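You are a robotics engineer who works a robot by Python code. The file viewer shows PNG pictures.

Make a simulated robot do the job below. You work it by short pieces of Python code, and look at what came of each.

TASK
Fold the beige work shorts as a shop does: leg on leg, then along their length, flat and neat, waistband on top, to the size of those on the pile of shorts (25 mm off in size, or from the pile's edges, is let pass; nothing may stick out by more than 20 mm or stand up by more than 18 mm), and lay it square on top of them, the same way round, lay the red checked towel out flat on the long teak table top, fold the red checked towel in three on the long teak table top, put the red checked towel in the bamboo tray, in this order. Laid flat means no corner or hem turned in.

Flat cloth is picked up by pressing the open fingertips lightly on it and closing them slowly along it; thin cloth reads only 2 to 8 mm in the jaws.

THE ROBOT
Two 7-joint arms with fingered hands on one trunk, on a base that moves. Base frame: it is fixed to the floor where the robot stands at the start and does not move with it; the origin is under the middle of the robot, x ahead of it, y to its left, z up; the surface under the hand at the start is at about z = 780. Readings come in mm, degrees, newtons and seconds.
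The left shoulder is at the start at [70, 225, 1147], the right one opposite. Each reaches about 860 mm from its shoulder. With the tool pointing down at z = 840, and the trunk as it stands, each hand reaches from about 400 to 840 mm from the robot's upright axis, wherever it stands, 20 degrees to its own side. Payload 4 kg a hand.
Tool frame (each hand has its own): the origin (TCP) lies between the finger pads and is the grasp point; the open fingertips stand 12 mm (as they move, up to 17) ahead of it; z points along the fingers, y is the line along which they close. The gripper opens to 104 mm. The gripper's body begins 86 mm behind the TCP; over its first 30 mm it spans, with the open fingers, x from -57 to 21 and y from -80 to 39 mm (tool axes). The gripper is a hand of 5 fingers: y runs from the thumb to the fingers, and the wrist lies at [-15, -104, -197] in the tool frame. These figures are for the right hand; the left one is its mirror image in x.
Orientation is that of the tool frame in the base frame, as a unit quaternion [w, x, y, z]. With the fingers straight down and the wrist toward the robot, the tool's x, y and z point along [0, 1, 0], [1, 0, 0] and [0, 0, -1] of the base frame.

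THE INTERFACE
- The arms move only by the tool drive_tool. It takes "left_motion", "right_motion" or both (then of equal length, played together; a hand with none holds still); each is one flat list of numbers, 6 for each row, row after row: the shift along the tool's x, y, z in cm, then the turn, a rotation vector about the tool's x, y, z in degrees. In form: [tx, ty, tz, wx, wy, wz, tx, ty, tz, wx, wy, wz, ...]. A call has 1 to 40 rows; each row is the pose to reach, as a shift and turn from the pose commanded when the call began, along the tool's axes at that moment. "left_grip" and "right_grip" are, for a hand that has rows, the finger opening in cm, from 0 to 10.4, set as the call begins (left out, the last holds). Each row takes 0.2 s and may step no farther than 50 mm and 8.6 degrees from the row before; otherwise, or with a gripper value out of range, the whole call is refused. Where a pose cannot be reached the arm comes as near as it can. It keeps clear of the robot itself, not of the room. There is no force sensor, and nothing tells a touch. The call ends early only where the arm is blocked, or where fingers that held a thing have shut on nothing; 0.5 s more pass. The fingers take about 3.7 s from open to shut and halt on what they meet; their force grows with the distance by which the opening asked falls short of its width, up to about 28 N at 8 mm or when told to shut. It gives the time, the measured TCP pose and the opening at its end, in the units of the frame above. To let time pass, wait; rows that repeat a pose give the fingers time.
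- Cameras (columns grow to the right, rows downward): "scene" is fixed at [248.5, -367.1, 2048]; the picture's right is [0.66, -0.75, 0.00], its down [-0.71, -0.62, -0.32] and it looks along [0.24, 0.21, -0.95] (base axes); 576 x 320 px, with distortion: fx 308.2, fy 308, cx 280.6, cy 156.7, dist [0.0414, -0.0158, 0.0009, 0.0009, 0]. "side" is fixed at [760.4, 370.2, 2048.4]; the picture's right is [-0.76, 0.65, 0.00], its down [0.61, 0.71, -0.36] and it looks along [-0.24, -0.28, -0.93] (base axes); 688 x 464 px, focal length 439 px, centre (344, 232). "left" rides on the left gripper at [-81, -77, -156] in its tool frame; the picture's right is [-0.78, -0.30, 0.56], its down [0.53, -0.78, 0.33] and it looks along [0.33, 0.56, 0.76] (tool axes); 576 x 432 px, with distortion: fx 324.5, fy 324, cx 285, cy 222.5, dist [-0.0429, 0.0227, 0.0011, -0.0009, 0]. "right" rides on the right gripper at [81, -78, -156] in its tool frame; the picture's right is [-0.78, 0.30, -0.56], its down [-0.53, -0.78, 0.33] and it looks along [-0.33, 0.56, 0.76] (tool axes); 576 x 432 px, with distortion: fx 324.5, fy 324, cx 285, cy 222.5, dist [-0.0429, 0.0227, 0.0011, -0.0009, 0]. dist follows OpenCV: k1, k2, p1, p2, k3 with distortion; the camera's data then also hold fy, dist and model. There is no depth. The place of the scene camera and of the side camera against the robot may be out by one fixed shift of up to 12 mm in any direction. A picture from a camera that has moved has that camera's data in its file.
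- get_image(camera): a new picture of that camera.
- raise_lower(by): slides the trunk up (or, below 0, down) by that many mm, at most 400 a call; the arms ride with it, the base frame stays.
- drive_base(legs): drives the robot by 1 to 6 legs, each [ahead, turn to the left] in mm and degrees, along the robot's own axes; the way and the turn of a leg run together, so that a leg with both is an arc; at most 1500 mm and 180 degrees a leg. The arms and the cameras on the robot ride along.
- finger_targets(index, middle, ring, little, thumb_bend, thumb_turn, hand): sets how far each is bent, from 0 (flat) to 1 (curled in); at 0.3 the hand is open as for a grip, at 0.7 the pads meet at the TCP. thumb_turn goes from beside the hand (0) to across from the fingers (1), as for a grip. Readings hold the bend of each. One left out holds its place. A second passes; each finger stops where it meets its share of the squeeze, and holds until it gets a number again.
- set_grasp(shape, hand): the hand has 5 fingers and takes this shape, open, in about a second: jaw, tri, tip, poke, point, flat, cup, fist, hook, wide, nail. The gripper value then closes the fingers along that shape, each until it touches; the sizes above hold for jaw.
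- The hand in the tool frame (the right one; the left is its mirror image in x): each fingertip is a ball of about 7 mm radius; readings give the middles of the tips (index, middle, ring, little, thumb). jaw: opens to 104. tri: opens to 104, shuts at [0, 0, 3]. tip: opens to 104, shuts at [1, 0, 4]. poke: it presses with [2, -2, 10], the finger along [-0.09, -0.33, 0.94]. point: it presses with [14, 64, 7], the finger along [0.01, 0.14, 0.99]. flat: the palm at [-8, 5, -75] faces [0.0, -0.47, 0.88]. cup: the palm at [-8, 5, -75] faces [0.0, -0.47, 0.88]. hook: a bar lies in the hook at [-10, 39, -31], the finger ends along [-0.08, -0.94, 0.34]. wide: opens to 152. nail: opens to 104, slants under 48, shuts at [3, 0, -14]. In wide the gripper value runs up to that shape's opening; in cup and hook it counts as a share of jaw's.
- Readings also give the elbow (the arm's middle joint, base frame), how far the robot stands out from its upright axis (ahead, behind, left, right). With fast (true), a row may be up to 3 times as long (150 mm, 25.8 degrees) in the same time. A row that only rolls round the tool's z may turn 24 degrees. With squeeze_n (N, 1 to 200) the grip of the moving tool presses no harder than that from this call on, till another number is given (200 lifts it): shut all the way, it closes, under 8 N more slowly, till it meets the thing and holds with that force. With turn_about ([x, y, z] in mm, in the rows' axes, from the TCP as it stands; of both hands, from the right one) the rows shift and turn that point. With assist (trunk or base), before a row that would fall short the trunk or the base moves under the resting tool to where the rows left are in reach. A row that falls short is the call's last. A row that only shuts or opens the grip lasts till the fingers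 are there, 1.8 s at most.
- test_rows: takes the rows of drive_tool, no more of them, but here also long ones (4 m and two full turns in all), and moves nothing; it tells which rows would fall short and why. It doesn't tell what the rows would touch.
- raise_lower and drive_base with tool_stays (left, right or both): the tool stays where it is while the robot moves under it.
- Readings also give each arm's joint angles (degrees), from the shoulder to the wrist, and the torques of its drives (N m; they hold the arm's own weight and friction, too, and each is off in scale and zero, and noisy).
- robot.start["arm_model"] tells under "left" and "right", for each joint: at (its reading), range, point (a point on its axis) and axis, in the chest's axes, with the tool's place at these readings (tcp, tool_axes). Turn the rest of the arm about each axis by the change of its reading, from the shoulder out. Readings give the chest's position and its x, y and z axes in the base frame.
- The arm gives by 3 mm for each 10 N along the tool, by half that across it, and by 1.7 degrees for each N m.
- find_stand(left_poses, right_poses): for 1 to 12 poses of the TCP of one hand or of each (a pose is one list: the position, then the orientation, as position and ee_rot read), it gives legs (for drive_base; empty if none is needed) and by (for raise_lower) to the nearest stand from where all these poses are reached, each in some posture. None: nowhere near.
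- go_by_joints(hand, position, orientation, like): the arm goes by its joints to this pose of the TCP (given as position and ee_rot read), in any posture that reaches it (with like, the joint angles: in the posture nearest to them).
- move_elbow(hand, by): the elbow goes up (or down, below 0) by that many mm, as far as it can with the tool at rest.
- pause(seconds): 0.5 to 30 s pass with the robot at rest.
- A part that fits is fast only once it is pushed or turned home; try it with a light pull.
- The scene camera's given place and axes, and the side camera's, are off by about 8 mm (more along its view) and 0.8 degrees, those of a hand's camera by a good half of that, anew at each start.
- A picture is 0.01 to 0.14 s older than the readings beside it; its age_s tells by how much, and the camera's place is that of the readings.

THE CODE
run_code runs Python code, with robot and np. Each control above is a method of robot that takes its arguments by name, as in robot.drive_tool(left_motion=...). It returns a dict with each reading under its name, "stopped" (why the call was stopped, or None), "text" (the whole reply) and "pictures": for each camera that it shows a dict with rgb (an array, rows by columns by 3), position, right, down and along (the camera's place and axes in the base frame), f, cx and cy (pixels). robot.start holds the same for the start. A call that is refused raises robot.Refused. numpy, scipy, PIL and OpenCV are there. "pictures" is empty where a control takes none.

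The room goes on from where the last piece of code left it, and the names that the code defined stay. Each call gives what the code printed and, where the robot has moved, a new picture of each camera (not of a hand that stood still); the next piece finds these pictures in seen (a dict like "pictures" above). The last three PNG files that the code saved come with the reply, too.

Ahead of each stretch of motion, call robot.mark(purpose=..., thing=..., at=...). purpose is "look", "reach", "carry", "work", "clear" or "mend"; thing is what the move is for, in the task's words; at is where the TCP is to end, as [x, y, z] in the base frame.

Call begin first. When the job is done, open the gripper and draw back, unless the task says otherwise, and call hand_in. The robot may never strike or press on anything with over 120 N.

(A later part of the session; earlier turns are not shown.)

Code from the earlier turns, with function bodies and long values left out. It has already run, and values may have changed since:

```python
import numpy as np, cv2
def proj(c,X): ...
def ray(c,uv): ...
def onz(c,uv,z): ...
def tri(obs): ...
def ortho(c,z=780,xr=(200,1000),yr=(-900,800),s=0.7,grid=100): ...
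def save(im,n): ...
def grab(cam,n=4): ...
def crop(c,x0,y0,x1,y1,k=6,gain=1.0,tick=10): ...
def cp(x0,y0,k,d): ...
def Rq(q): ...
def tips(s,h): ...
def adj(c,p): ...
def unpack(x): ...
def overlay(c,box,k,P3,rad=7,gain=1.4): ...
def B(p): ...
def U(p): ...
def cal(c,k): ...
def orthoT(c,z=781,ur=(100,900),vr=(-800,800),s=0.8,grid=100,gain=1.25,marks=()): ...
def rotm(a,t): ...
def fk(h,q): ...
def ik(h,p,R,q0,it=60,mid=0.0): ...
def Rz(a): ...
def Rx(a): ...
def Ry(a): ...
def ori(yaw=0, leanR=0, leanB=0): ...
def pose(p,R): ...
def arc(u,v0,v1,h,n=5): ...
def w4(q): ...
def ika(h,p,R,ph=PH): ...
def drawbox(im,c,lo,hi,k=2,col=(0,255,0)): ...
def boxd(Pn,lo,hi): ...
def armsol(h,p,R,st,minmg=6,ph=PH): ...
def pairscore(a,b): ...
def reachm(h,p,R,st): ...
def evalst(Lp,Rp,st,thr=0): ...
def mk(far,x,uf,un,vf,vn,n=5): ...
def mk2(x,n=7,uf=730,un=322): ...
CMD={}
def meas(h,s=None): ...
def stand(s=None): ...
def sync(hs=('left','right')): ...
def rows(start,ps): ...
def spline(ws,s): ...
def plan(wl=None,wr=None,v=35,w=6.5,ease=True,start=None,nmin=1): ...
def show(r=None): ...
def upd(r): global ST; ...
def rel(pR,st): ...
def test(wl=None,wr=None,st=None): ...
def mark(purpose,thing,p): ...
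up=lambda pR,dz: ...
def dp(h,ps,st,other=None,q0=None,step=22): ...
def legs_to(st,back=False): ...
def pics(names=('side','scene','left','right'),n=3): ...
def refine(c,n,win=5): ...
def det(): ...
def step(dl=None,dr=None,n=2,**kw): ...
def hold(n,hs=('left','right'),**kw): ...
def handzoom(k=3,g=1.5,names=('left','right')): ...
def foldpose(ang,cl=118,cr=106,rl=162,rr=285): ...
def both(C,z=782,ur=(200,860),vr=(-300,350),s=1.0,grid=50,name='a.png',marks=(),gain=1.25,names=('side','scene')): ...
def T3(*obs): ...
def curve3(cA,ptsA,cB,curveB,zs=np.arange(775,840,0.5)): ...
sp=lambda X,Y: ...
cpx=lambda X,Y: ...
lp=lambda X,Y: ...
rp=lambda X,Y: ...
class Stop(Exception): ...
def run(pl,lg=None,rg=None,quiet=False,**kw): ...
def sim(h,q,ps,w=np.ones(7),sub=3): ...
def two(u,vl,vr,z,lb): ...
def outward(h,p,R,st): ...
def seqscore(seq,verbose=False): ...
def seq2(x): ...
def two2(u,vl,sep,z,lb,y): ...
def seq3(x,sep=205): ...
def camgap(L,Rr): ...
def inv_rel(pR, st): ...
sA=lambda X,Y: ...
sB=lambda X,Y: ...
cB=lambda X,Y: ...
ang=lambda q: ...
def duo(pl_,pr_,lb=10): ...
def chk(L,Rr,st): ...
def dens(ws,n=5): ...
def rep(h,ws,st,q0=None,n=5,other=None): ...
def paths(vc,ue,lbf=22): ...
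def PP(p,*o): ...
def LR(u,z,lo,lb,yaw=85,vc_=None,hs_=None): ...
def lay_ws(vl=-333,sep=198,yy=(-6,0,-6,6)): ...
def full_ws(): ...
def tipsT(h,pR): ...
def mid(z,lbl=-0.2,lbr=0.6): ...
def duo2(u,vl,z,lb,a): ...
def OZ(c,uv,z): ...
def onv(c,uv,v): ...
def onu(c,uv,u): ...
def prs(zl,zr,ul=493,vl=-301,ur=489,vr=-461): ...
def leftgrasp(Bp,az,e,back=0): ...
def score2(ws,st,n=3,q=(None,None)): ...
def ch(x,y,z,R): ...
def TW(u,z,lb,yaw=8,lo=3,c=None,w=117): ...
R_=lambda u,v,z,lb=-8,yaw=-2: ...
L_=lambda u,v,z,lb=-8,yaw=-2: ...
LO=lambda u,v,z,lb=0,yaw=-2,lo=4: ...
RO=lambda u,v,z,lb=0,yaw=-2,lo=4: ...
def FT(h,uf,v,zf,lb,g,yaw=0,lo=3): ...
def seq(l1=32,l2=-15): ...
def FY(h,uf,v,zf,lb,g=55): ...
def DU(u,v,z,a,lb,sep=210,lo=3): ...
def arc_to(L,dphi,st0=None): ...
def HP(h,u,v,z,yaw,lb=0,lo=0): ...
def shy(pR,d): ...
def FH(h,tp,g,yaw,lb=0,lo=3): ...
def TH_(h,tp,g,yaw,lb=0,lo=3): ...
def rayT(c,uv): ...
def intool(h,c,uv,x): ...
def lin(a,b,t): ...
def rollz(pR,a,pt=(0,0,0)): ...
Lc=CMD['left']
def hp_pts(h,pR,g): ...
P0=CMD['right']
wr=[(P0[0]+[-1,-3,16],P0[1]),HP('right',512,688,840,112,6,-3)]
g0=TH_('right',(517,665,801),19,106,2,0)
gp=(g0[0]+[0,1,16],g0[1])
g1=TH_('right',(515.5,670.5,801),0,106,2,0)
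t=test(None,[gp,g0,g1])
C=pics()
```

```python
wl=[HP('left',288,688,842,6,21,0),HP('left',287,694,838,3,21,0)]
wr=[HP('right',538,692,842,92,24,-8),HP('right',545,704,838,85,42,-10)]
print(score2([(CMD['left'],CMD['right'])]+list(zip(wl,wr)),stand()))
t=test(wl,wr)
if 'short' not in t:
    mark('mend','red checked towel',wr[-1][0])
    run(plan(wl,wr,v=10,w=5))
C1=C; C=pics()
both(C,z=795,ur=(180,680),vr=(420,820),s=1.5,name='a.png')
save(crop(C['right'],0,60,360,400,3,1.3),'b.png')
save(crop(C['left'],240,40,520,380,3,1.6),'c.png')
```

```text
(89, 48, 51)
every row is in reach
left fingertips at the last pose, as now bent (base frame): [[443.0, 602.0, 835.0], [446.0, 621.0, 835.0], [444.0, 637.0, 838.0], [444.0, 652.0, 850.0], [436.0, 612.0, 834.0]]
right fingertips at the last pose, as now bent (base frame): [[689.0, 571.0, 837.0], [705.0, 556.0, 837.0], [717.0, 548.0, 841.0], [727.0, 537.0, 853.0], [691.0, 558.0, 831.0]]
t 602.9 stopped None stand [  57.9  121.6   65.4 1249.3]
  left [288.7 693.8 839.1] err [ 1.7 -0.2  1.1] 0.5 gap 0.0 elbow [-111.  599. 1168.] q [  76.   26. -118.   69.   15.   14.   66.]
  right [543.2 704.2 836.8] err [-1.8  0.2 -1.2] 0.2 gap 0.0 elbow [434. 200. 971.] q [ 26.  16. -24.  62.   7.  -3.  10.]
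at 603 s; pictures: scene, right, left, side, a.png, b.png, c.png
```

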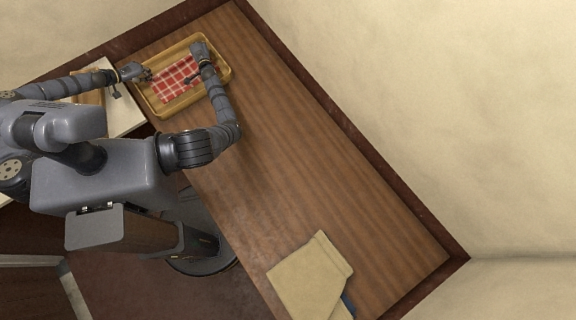

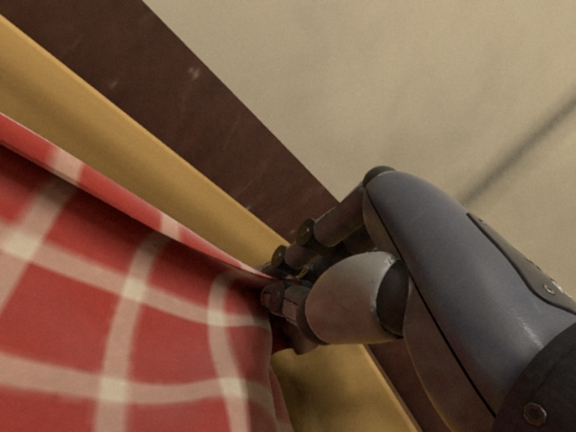

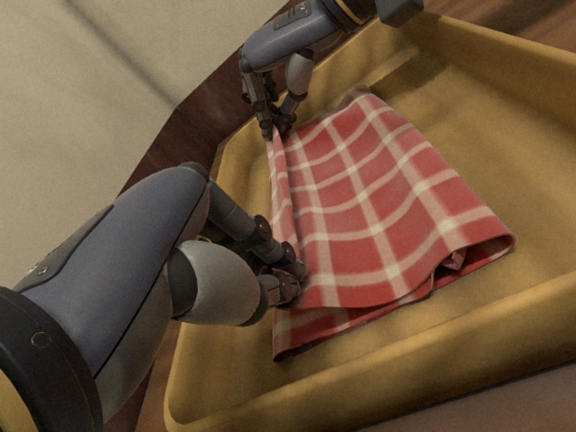

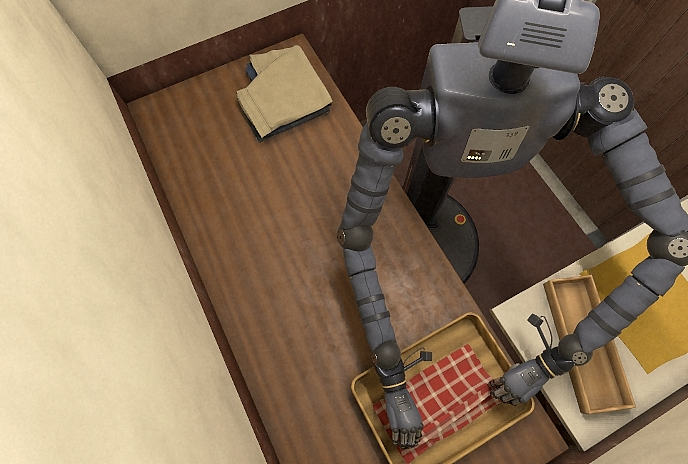

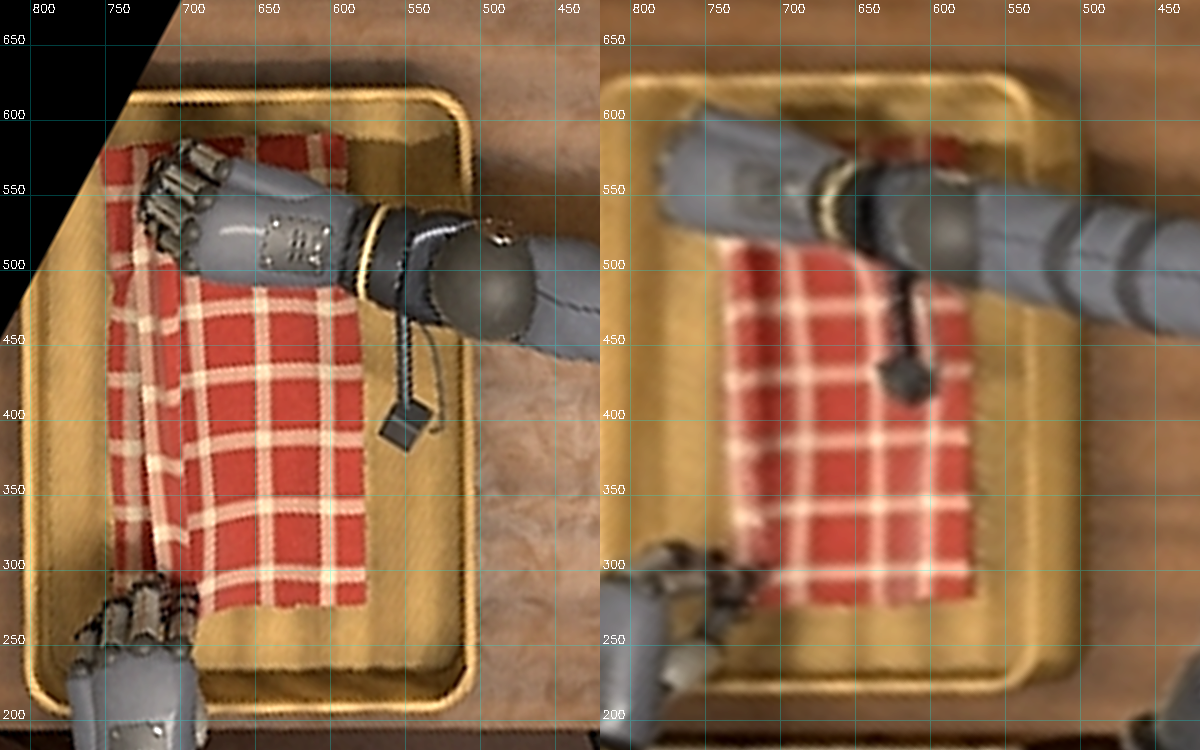

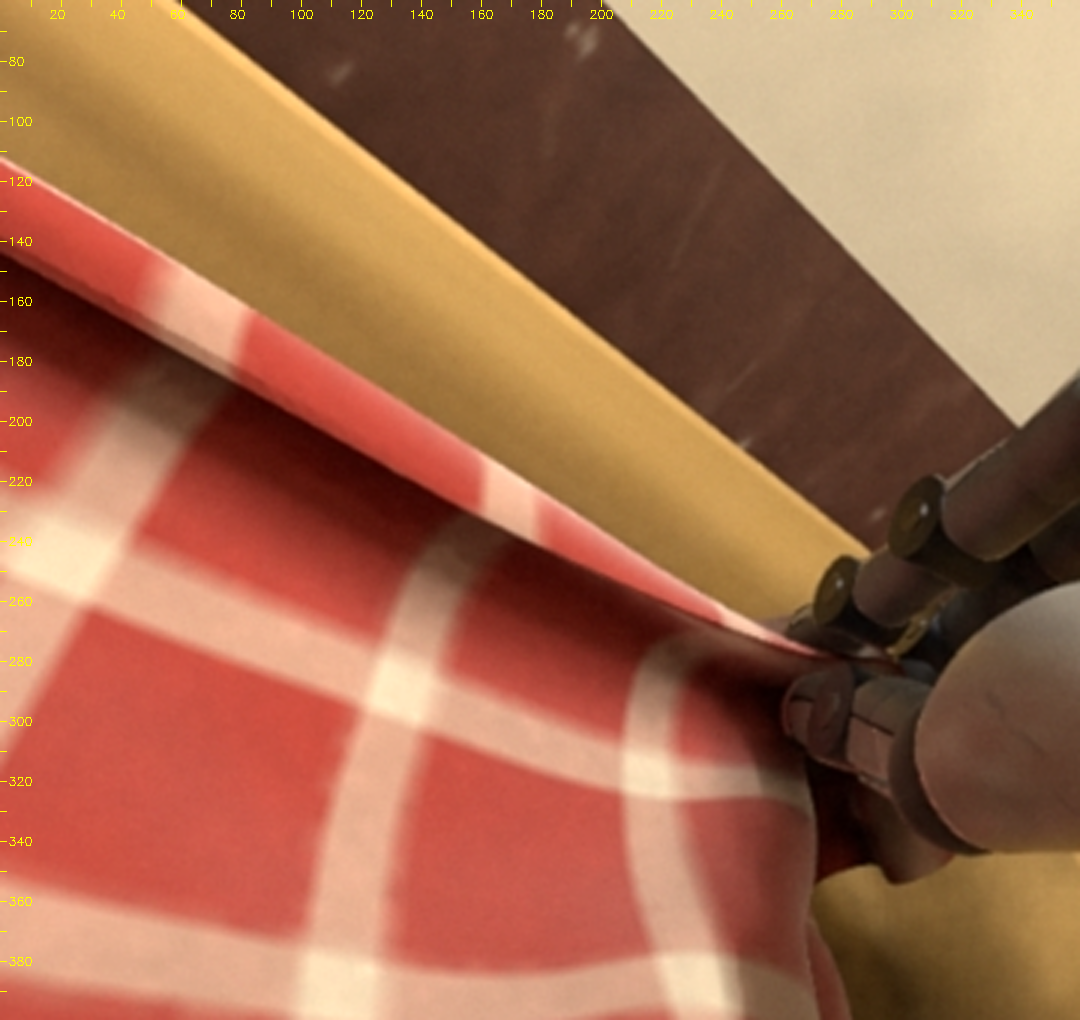

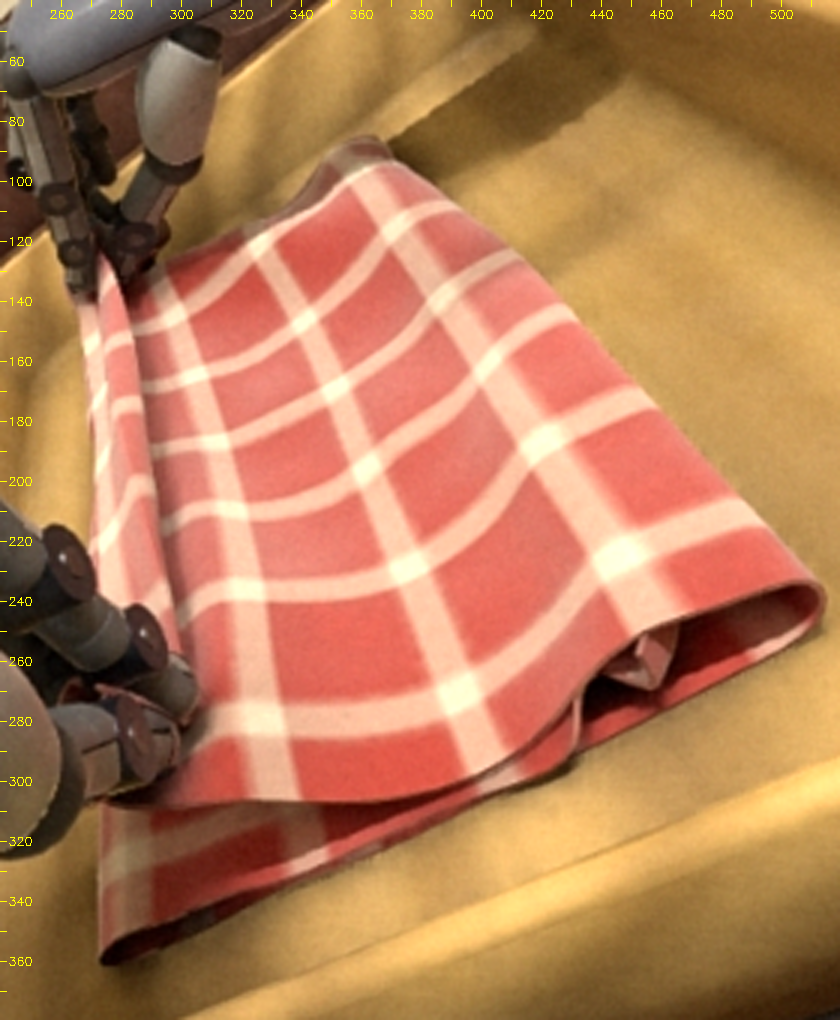

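```python
wl=[HP('left',289,700,822,3,21,0),HP('left',289,703,815,3,21,0),HP('left',290,704,813,3,21,0)]
wr=[HP('right',544,714,819,86,42,-8),TH_('right',(543.5,712,803),0,87,27,-6),TH_('right',(543,712,797.5),0,88,6,-3)]
print(score2([(CMD['left'],CMD['right'])]+list(zip(wl,wr)),stand()),[round(reachm('right',*w,stand())) for w in wr])
print(hp_pts('right',wr[-1],0).round(0))
op=TH_('right',(543,712,796.3),24,88,4,-3)
print(reachm('right',*op,stand()))
t=test(wl+[wl[-1]],wr+[op])
```

```text
(73, 29, 11) [43, 40, 11]
[[538. 727. 798.]
 [555. 727. 799.]
 [570. 727. 804.]
 [585. 727. 817.]
 [590. 736. 841.]
 [590. 735. 866.]
 [589. 729. 890.]
 [543. 712. 798.]
 [538. 668. 861.]]
-3.101099858064458
every row is in reach
left fingertips at the last pose, as now bent (base frame): [[448.0, 611.0, 810.0], [452.0, 629.0, 811.0], [449.0, 646.0, 813.0], [449.0, 661.0, 825.0], [442.0, 621.0, 809.0]]
right fingertips at the last pose, as now bent (base frame): [[692.0, 596.0, 795.0], [709.0, 584.0, 798.0], [724.0, 579.0, 802.0], [738.0, 578.0, 815.0], [695.0, 583.0, 797.0]]
at 603 s; pictures: scene, side
```

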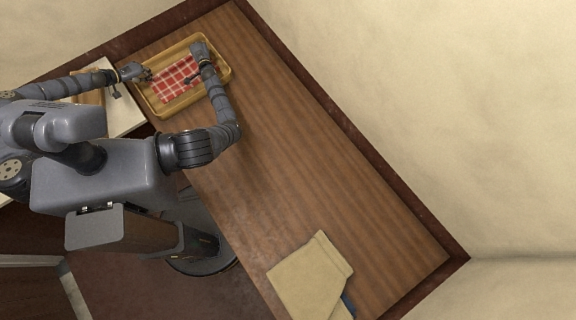

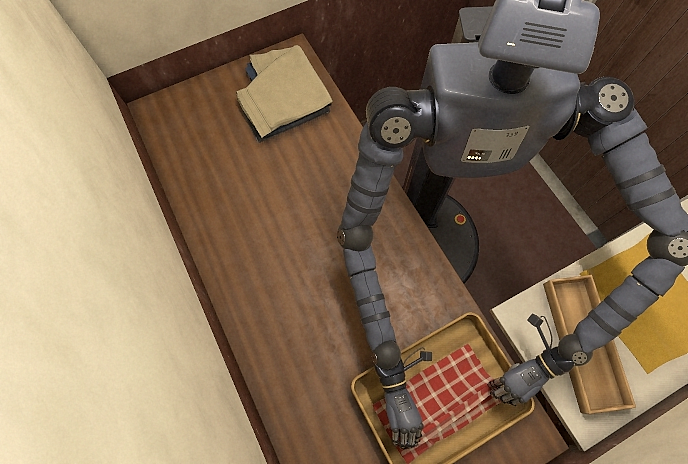

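```python
mark('mend','red checked towel',wr[-1][0])
keep=dict(CMD)
upd(robot.raise_lower(by=-45,tool_stays='both')); sync(); show()
print(score2([(CMD['left'],CMD['right'])]+list(zip(wl,wr)),stand()),reachm('right',*op,stand()))
t=test(wl+[wl[-1]],wr+[op])
if 'short' not in t:
    run(plan(wl[:2],wr[:2],v=7,w=5))
C1=C; C=pics()
both(C,z=795,ur=(180,680),vr=(420,820),s=1.5,name='a.png')
save(crop(C['right'],60,100,360,400,3,1.3),'b.png')
save(crop(C['left'],220,60,520,380,3,1.6),'c.png')
```

```text
t 604.2 stopped None stand [  57.8  121.7   65.4 1203. ]
  left [288.4 694.3 838. ] err [0. 0. 0.] 0.0 gap 0.0 elbow [-120.  607. 1160.] q [  84.   28. -122.   76.   16.   12.   70.]
  right [542.4 704.  837. ] err [0. 0. 0.] 0.0 gap 0.0 elbow [446. 192. 928.] q [ 26.  19. -24.  72.   7. -11.  12.]
(73, 29, 29) 14.320604509605687
every row is in reach
left fingertips at the last pose, as now bent (base frame): [[446.0, 611.0, 810.0], [451.0, 630.0, 811.0], [447.0, 646.0, 814.0], [448.0, 662.0, 825.0], [440.0, 621.0, 809.0]]
right fingertips at the last pose, as now bent (base frame): [[695.0, 595.0, 796.0], [712.0, 583.0, 799.0], [726.0, 579.0, 803.0], [740.0, 577.0, 816.0], [697.0, 582.0, 798.0]]
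t 606.1 stopped None stand [  57.8  121.7   65.4 1203.4]
  left [288.8 702.3 815.6] err [-0.2 -0.7  0.6] 0.4 gap 0.0 elbow [-109.  604. 1145.] q [  81.   26. -122.   70.   15.   15.   70.]
  right [543.5 719.  810.2] err [-0.   1.2  0.9] 0.2 gap 0.0 elbow [504. 231. 992.] q [ 43.  27. -49.  62.  29. -19.  15.]
at 606 s; pictures: scene, right, left, side, a.png, b.png, c.png
```

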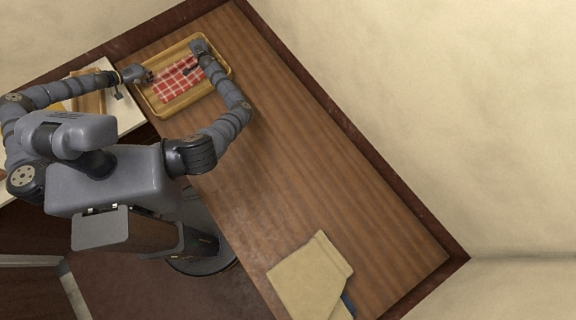

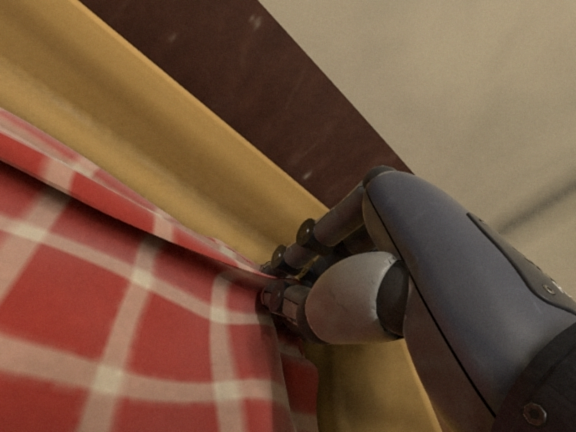

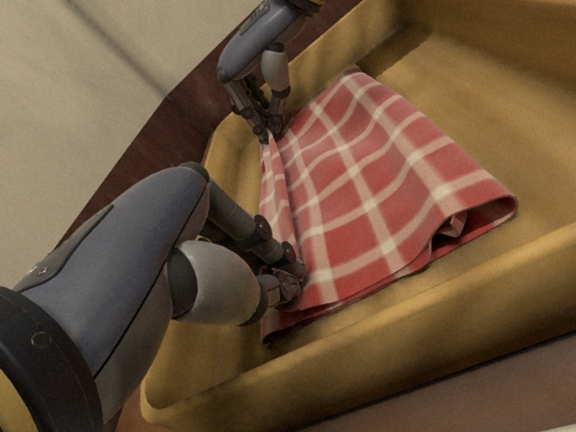

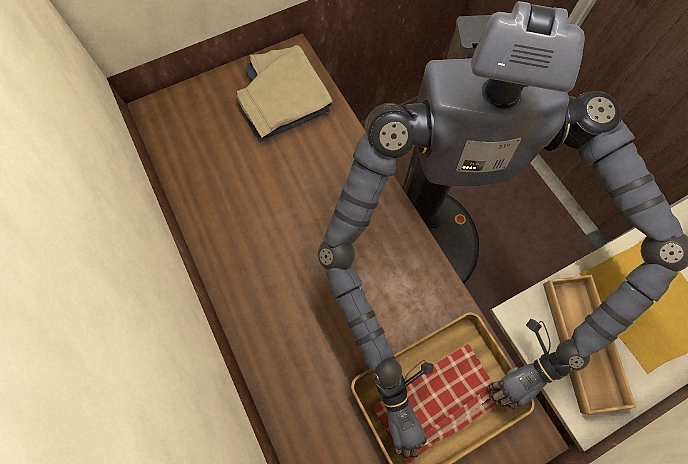

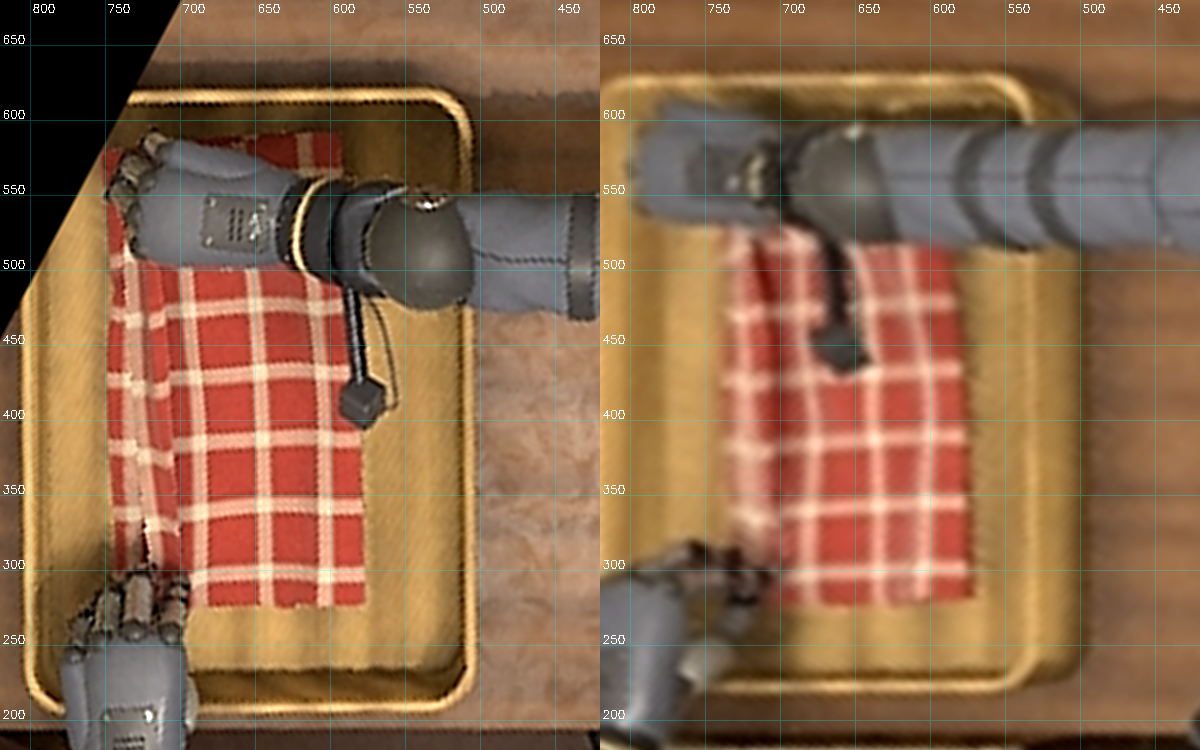

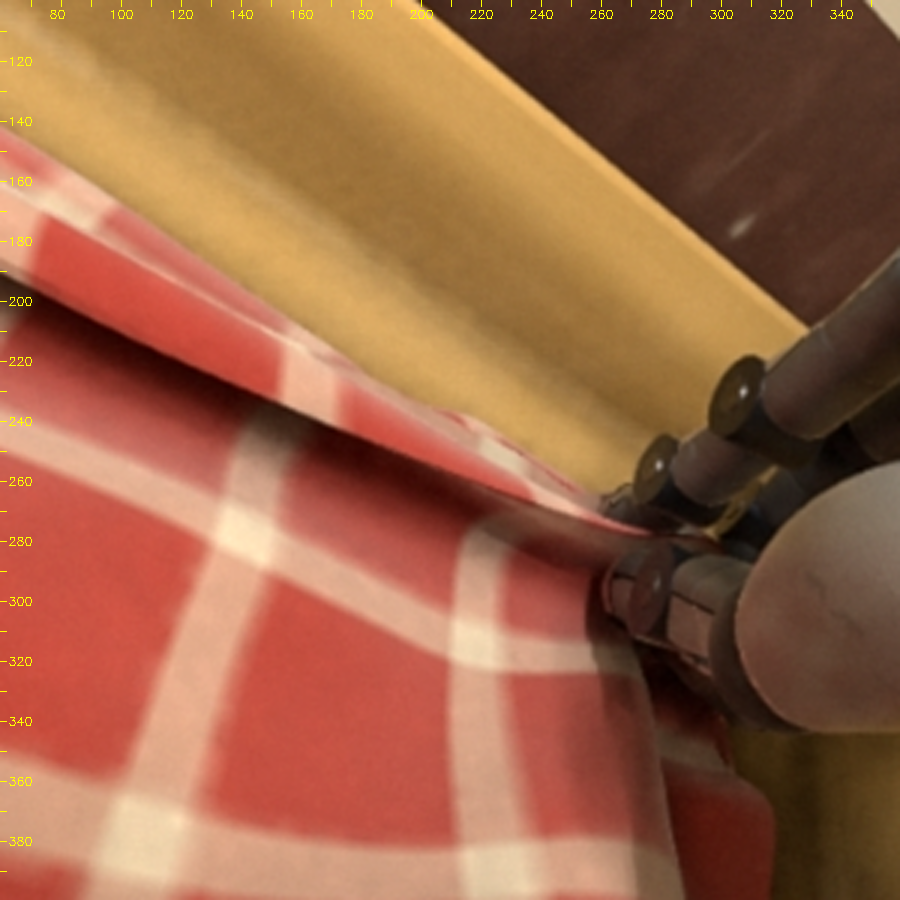

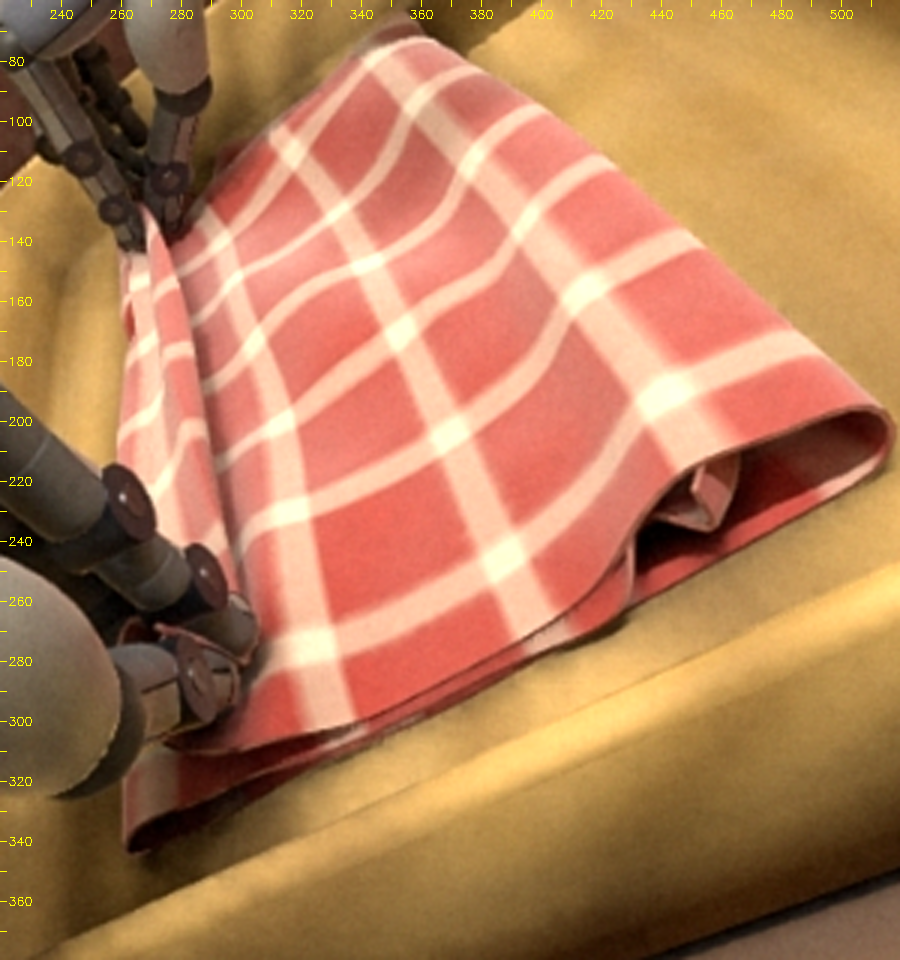

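```python
w3=TH_('right',(543,712,797.8),0,88,5,-2); w4=TH_('right',(543,712,796.3),0,88,3,-2)
run(plan([wl[2],wl[2]],[w3,w4],v=4,w=5))
print(tipsT('right',meas('right')).round(1))
C2=pics(('right','left')); save(np.hstack([crop(C2['right'],180,200,340,360,4,1.5),crop(C2['left'],220,90,320,250,4,1.6)]),'a.png')
ps=[TH_('right',(543,712,796.3),g,88,3-2*g/26,-2) for g in (3,8.5,14,19.5,24,26)]
run({'right':ps},rg=26)
print(tipsT('right',meas('right')).round(1))
C1=C; C=pics()
save(crop(C['right'],60,100,360,400,3,1.3),'b.png')
save(crop(C['left'],200,60,400,330,4,1.6),'c.png')
```

```text
t 607.8 stopped None stand [  57.5  121.3   65.4 1203.5]
  left [289.6 703.7 813.4] err [-0.4 -0.3  0.4] 0.3 gap 0.0 elbow [-106.  604. 1143.] q [  81.   25. -122.   69.   15.   15.   70.]
  right [543.1 721.9 802.1] err [-0.1  2.1  2.4] 0.4 gap 0.0 elbow [ 494.  306. 1054.] q [ 60.  20. -61.  42.  61. -40.  -6.]
[[536.6 729.7 797.1]
 [555.8 719.9 800.1]
 [570.7 719.9 803. ]
 [585.4 721.3 815.5]
 [541.3 716.2 798.5]]
t 609.4 stopped None stand [  57.9  121.5   65.4 1203.4]
  left [288.4 704.  813.1] err [-1.6  0.   0.1] 0.5 gap 0.0 elbow [-107.  604. 1143.] q [  81.   25. -122.   69.   15.   15.   70.]
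  right [545.6 733.4 800.1] err [2.  0.5 0.4] 0.2 gap 20.6 elbow [ 472.  333. 1067.] q [ 63.  14. -60.  31.  65. -41. -14.]
[[540.8 748.6 798.4]
 [557.5 747.2 797.6]
 [573.7 749.3 801.8]
 [588.4 750.5 813.7]
 [543.6 733.1 803. ]]
at 611 s; pictures: scene, right, side, a.png, b.png, c.png
```

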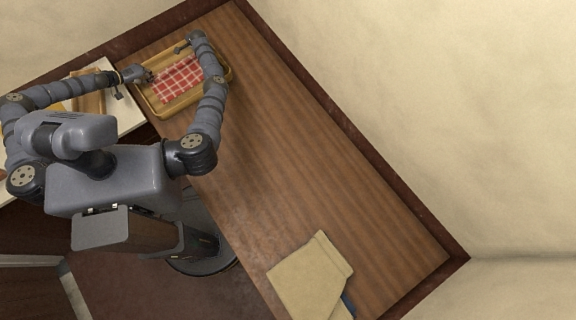

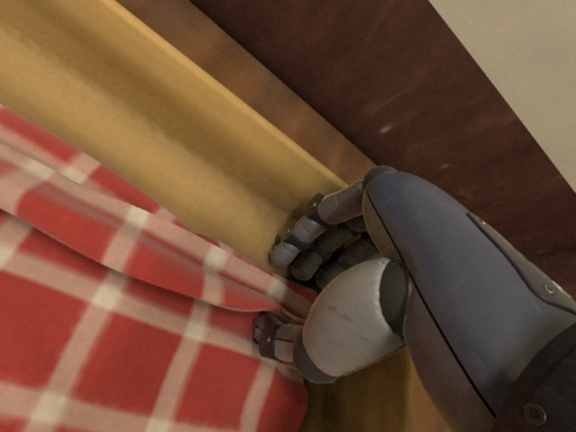

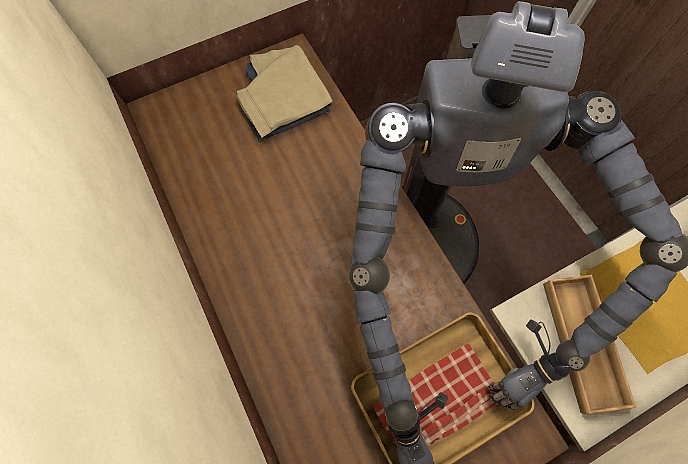

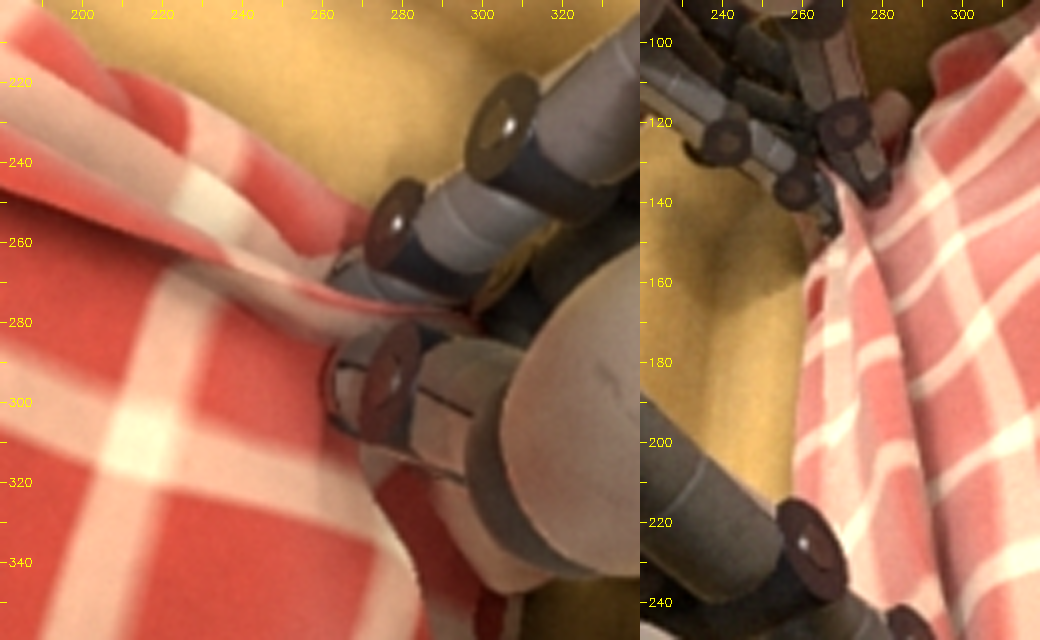

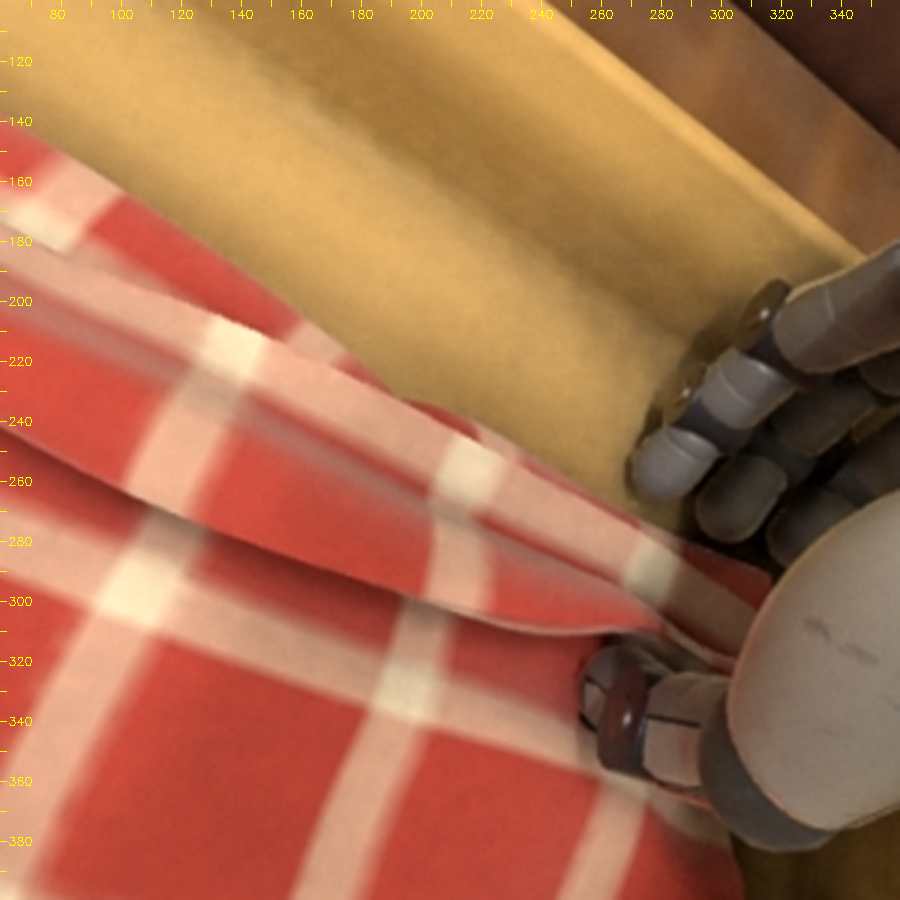

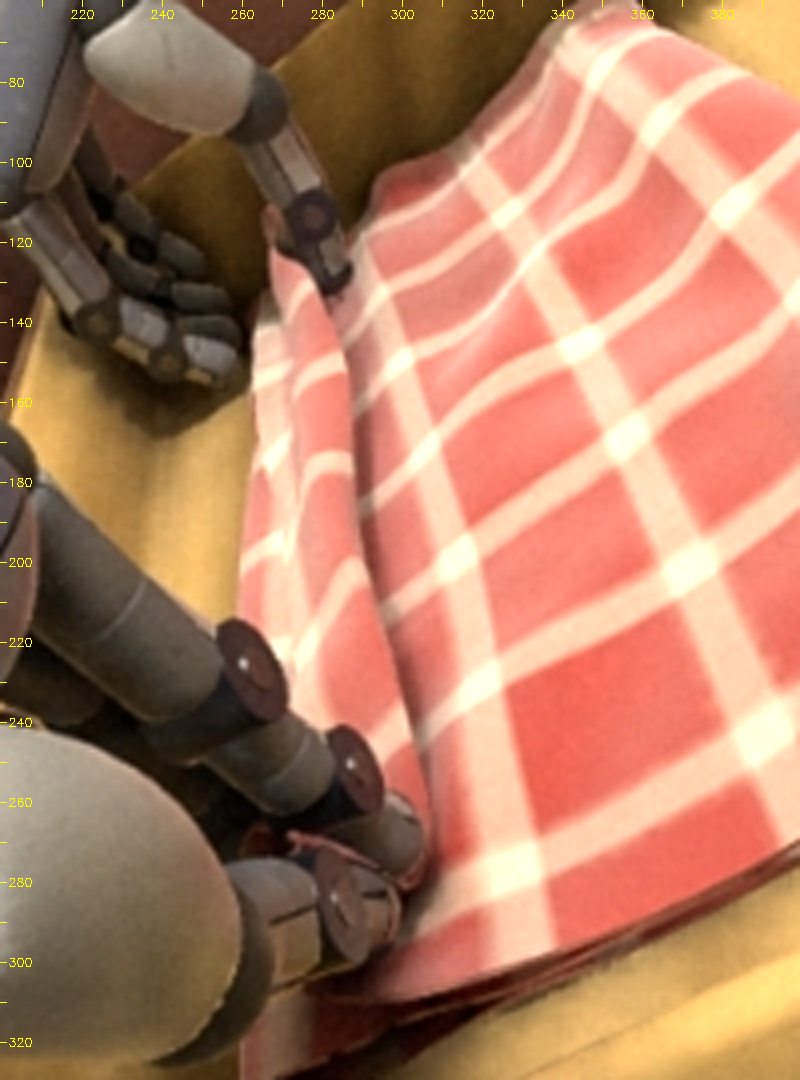

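```python
upd(robot.pause(seconds=0.5)) if False else None
P0=CMD['left']; Q0=CMD['right']
l1=shy(P0,-7); l1=(l1[0]+[0,0,1.5],l1[1]); l2=HP('left',276,703,826,3,19,0); l3=HP('left',280,690,872,15,18,0)
r1=(Q0[0]+[0,-1,12],Q0[1]); r2=HP('right',540,712,845,88,8,-2); r3=HP('right',535,660,880,88,12,0)
print(score2([(P0,Q0),(l1,r1),(l2,r2),(l3,r3)],stand()))
t=test([l1,l2,l3],[r1,r2,r3])
if 'short' not in t:
    mark('clear','red checked towel',r3[0])
    run(plan([l1],[r1],v=3.5,ease=False),lg=16,quiet=True)
    run(plan([l2,l3],[r2,r3],v=14))
C1=C; C=pics()
both(C,z=795,ur=(180,680),vr=(420,820),s=1.5,name='a.png')
save(crop(C['right'],0,60,400,432,3,1.3),'b.png')
save(crop(C['left'],220,60,576,400,3,1.6),'c.png')
```

```text
Traceback (most recent call last):
  File "code141", line 4, in score2
    s,r=dp('left',pl_,st,step=35,q0=q[0]); s_r=dp('right',pr_,st,other=[x[1] for x in r] if s>-99 else None,step=35,q0=q[1])[0]
        ~~^^^^^^^^^^^^^^^^^^^^^^^^^^^^^^^
  File "code15", line 4, in dp
    sols=[armsol(h,p,R,st if np.ndim(st)==1 else st[i],3,PHf) for i,(p,R) in enumerate(ps)]
          ~~~~~~^^^^^^^^^^^^^^^^^^^^^^^^^^^^^^^^^^^^^^^^^^^^^
  File "code11", line 8, in armsol
    r=ika(h,pc,Rc,ph)
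  File "code10", line 12, in ika
    q4=np.interp(L,d4[::-1],q4s[::-1]); w=w4(np.array(q4)); n=d/L; w/=np.linalg.norm(w)
                                          ~~^^^^^^^^^^^^^^
TypeError: 'tuple' object is not callable
at 611 s; pictures: none, as the robot has not moved
```

```python
def w4(q): return np.stack([20+(-20*np.cos(q)+310*np.sin(q)),0*q,-330+(-20*np.sin(q)-310*np.cos(q))],-1)
print(score2([(P0,Q0),(l1,r1),(l2,r2),(l3,r3)],stand()))
t=test([l1,l2,l3],[r1,r2,r3])
if 'short' not in t:
    mark('clear','red checked towel',r3[0])
    run(plan([l1],[r1],v=3.5,ease=False),lg=16,quiet=True)
    run(plan([l2,l3],[r2,r3],v=14))
C1=C; C=pics()
both(C,z=795,ur=(180,680),vr=(420,820),s=1.5,name='a.png')
save(crop(C['right'],0,60,400,432,3,1.3),'b.png')
save(crop(C['left'],220,60,576,400,3,1.6),'c.png')
```

```text
(72, 73, 5)
every row is in reach
left fingertips at the last pose, as now bent (base frame): [[435.0, 601.0, 869.0], [436.0, 620.0, 869.0], [429.0, 635.0, 873.0], [427.0, 650.0, 885.0], [427.0, 609.0, 868.0]]
right fingertips at the last pose, as now bent (base frame): [[674.0, 541.0, 881.0], [691.0, 536.0, 881.0], [707.0, 532.0, 885.0], [721.0, 527.0, 897.0], [669.0, 495.0, 873.0]]
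t 614.5 stopped None stand [  57.8  121.4   65.4 1203.5]
  left [277.9 689.9 872.3] err [-2.1 -0.1  0.3] 0.5 gap 17.0 elbow [-134.  609. 1200.] q [  92.   30. -124.   89.   20.   -6.   76.]
  right [537.  660.9 881. ] err [2.  0.9 1. ] 0.1 gap 25.0 elbow [ 565.  208. 1059.] q [ 54.  40. -59.  79.  53. -42.  13.]
at 615 s; pictures: scene, right, left, side, a.png, b.png, c.png
```

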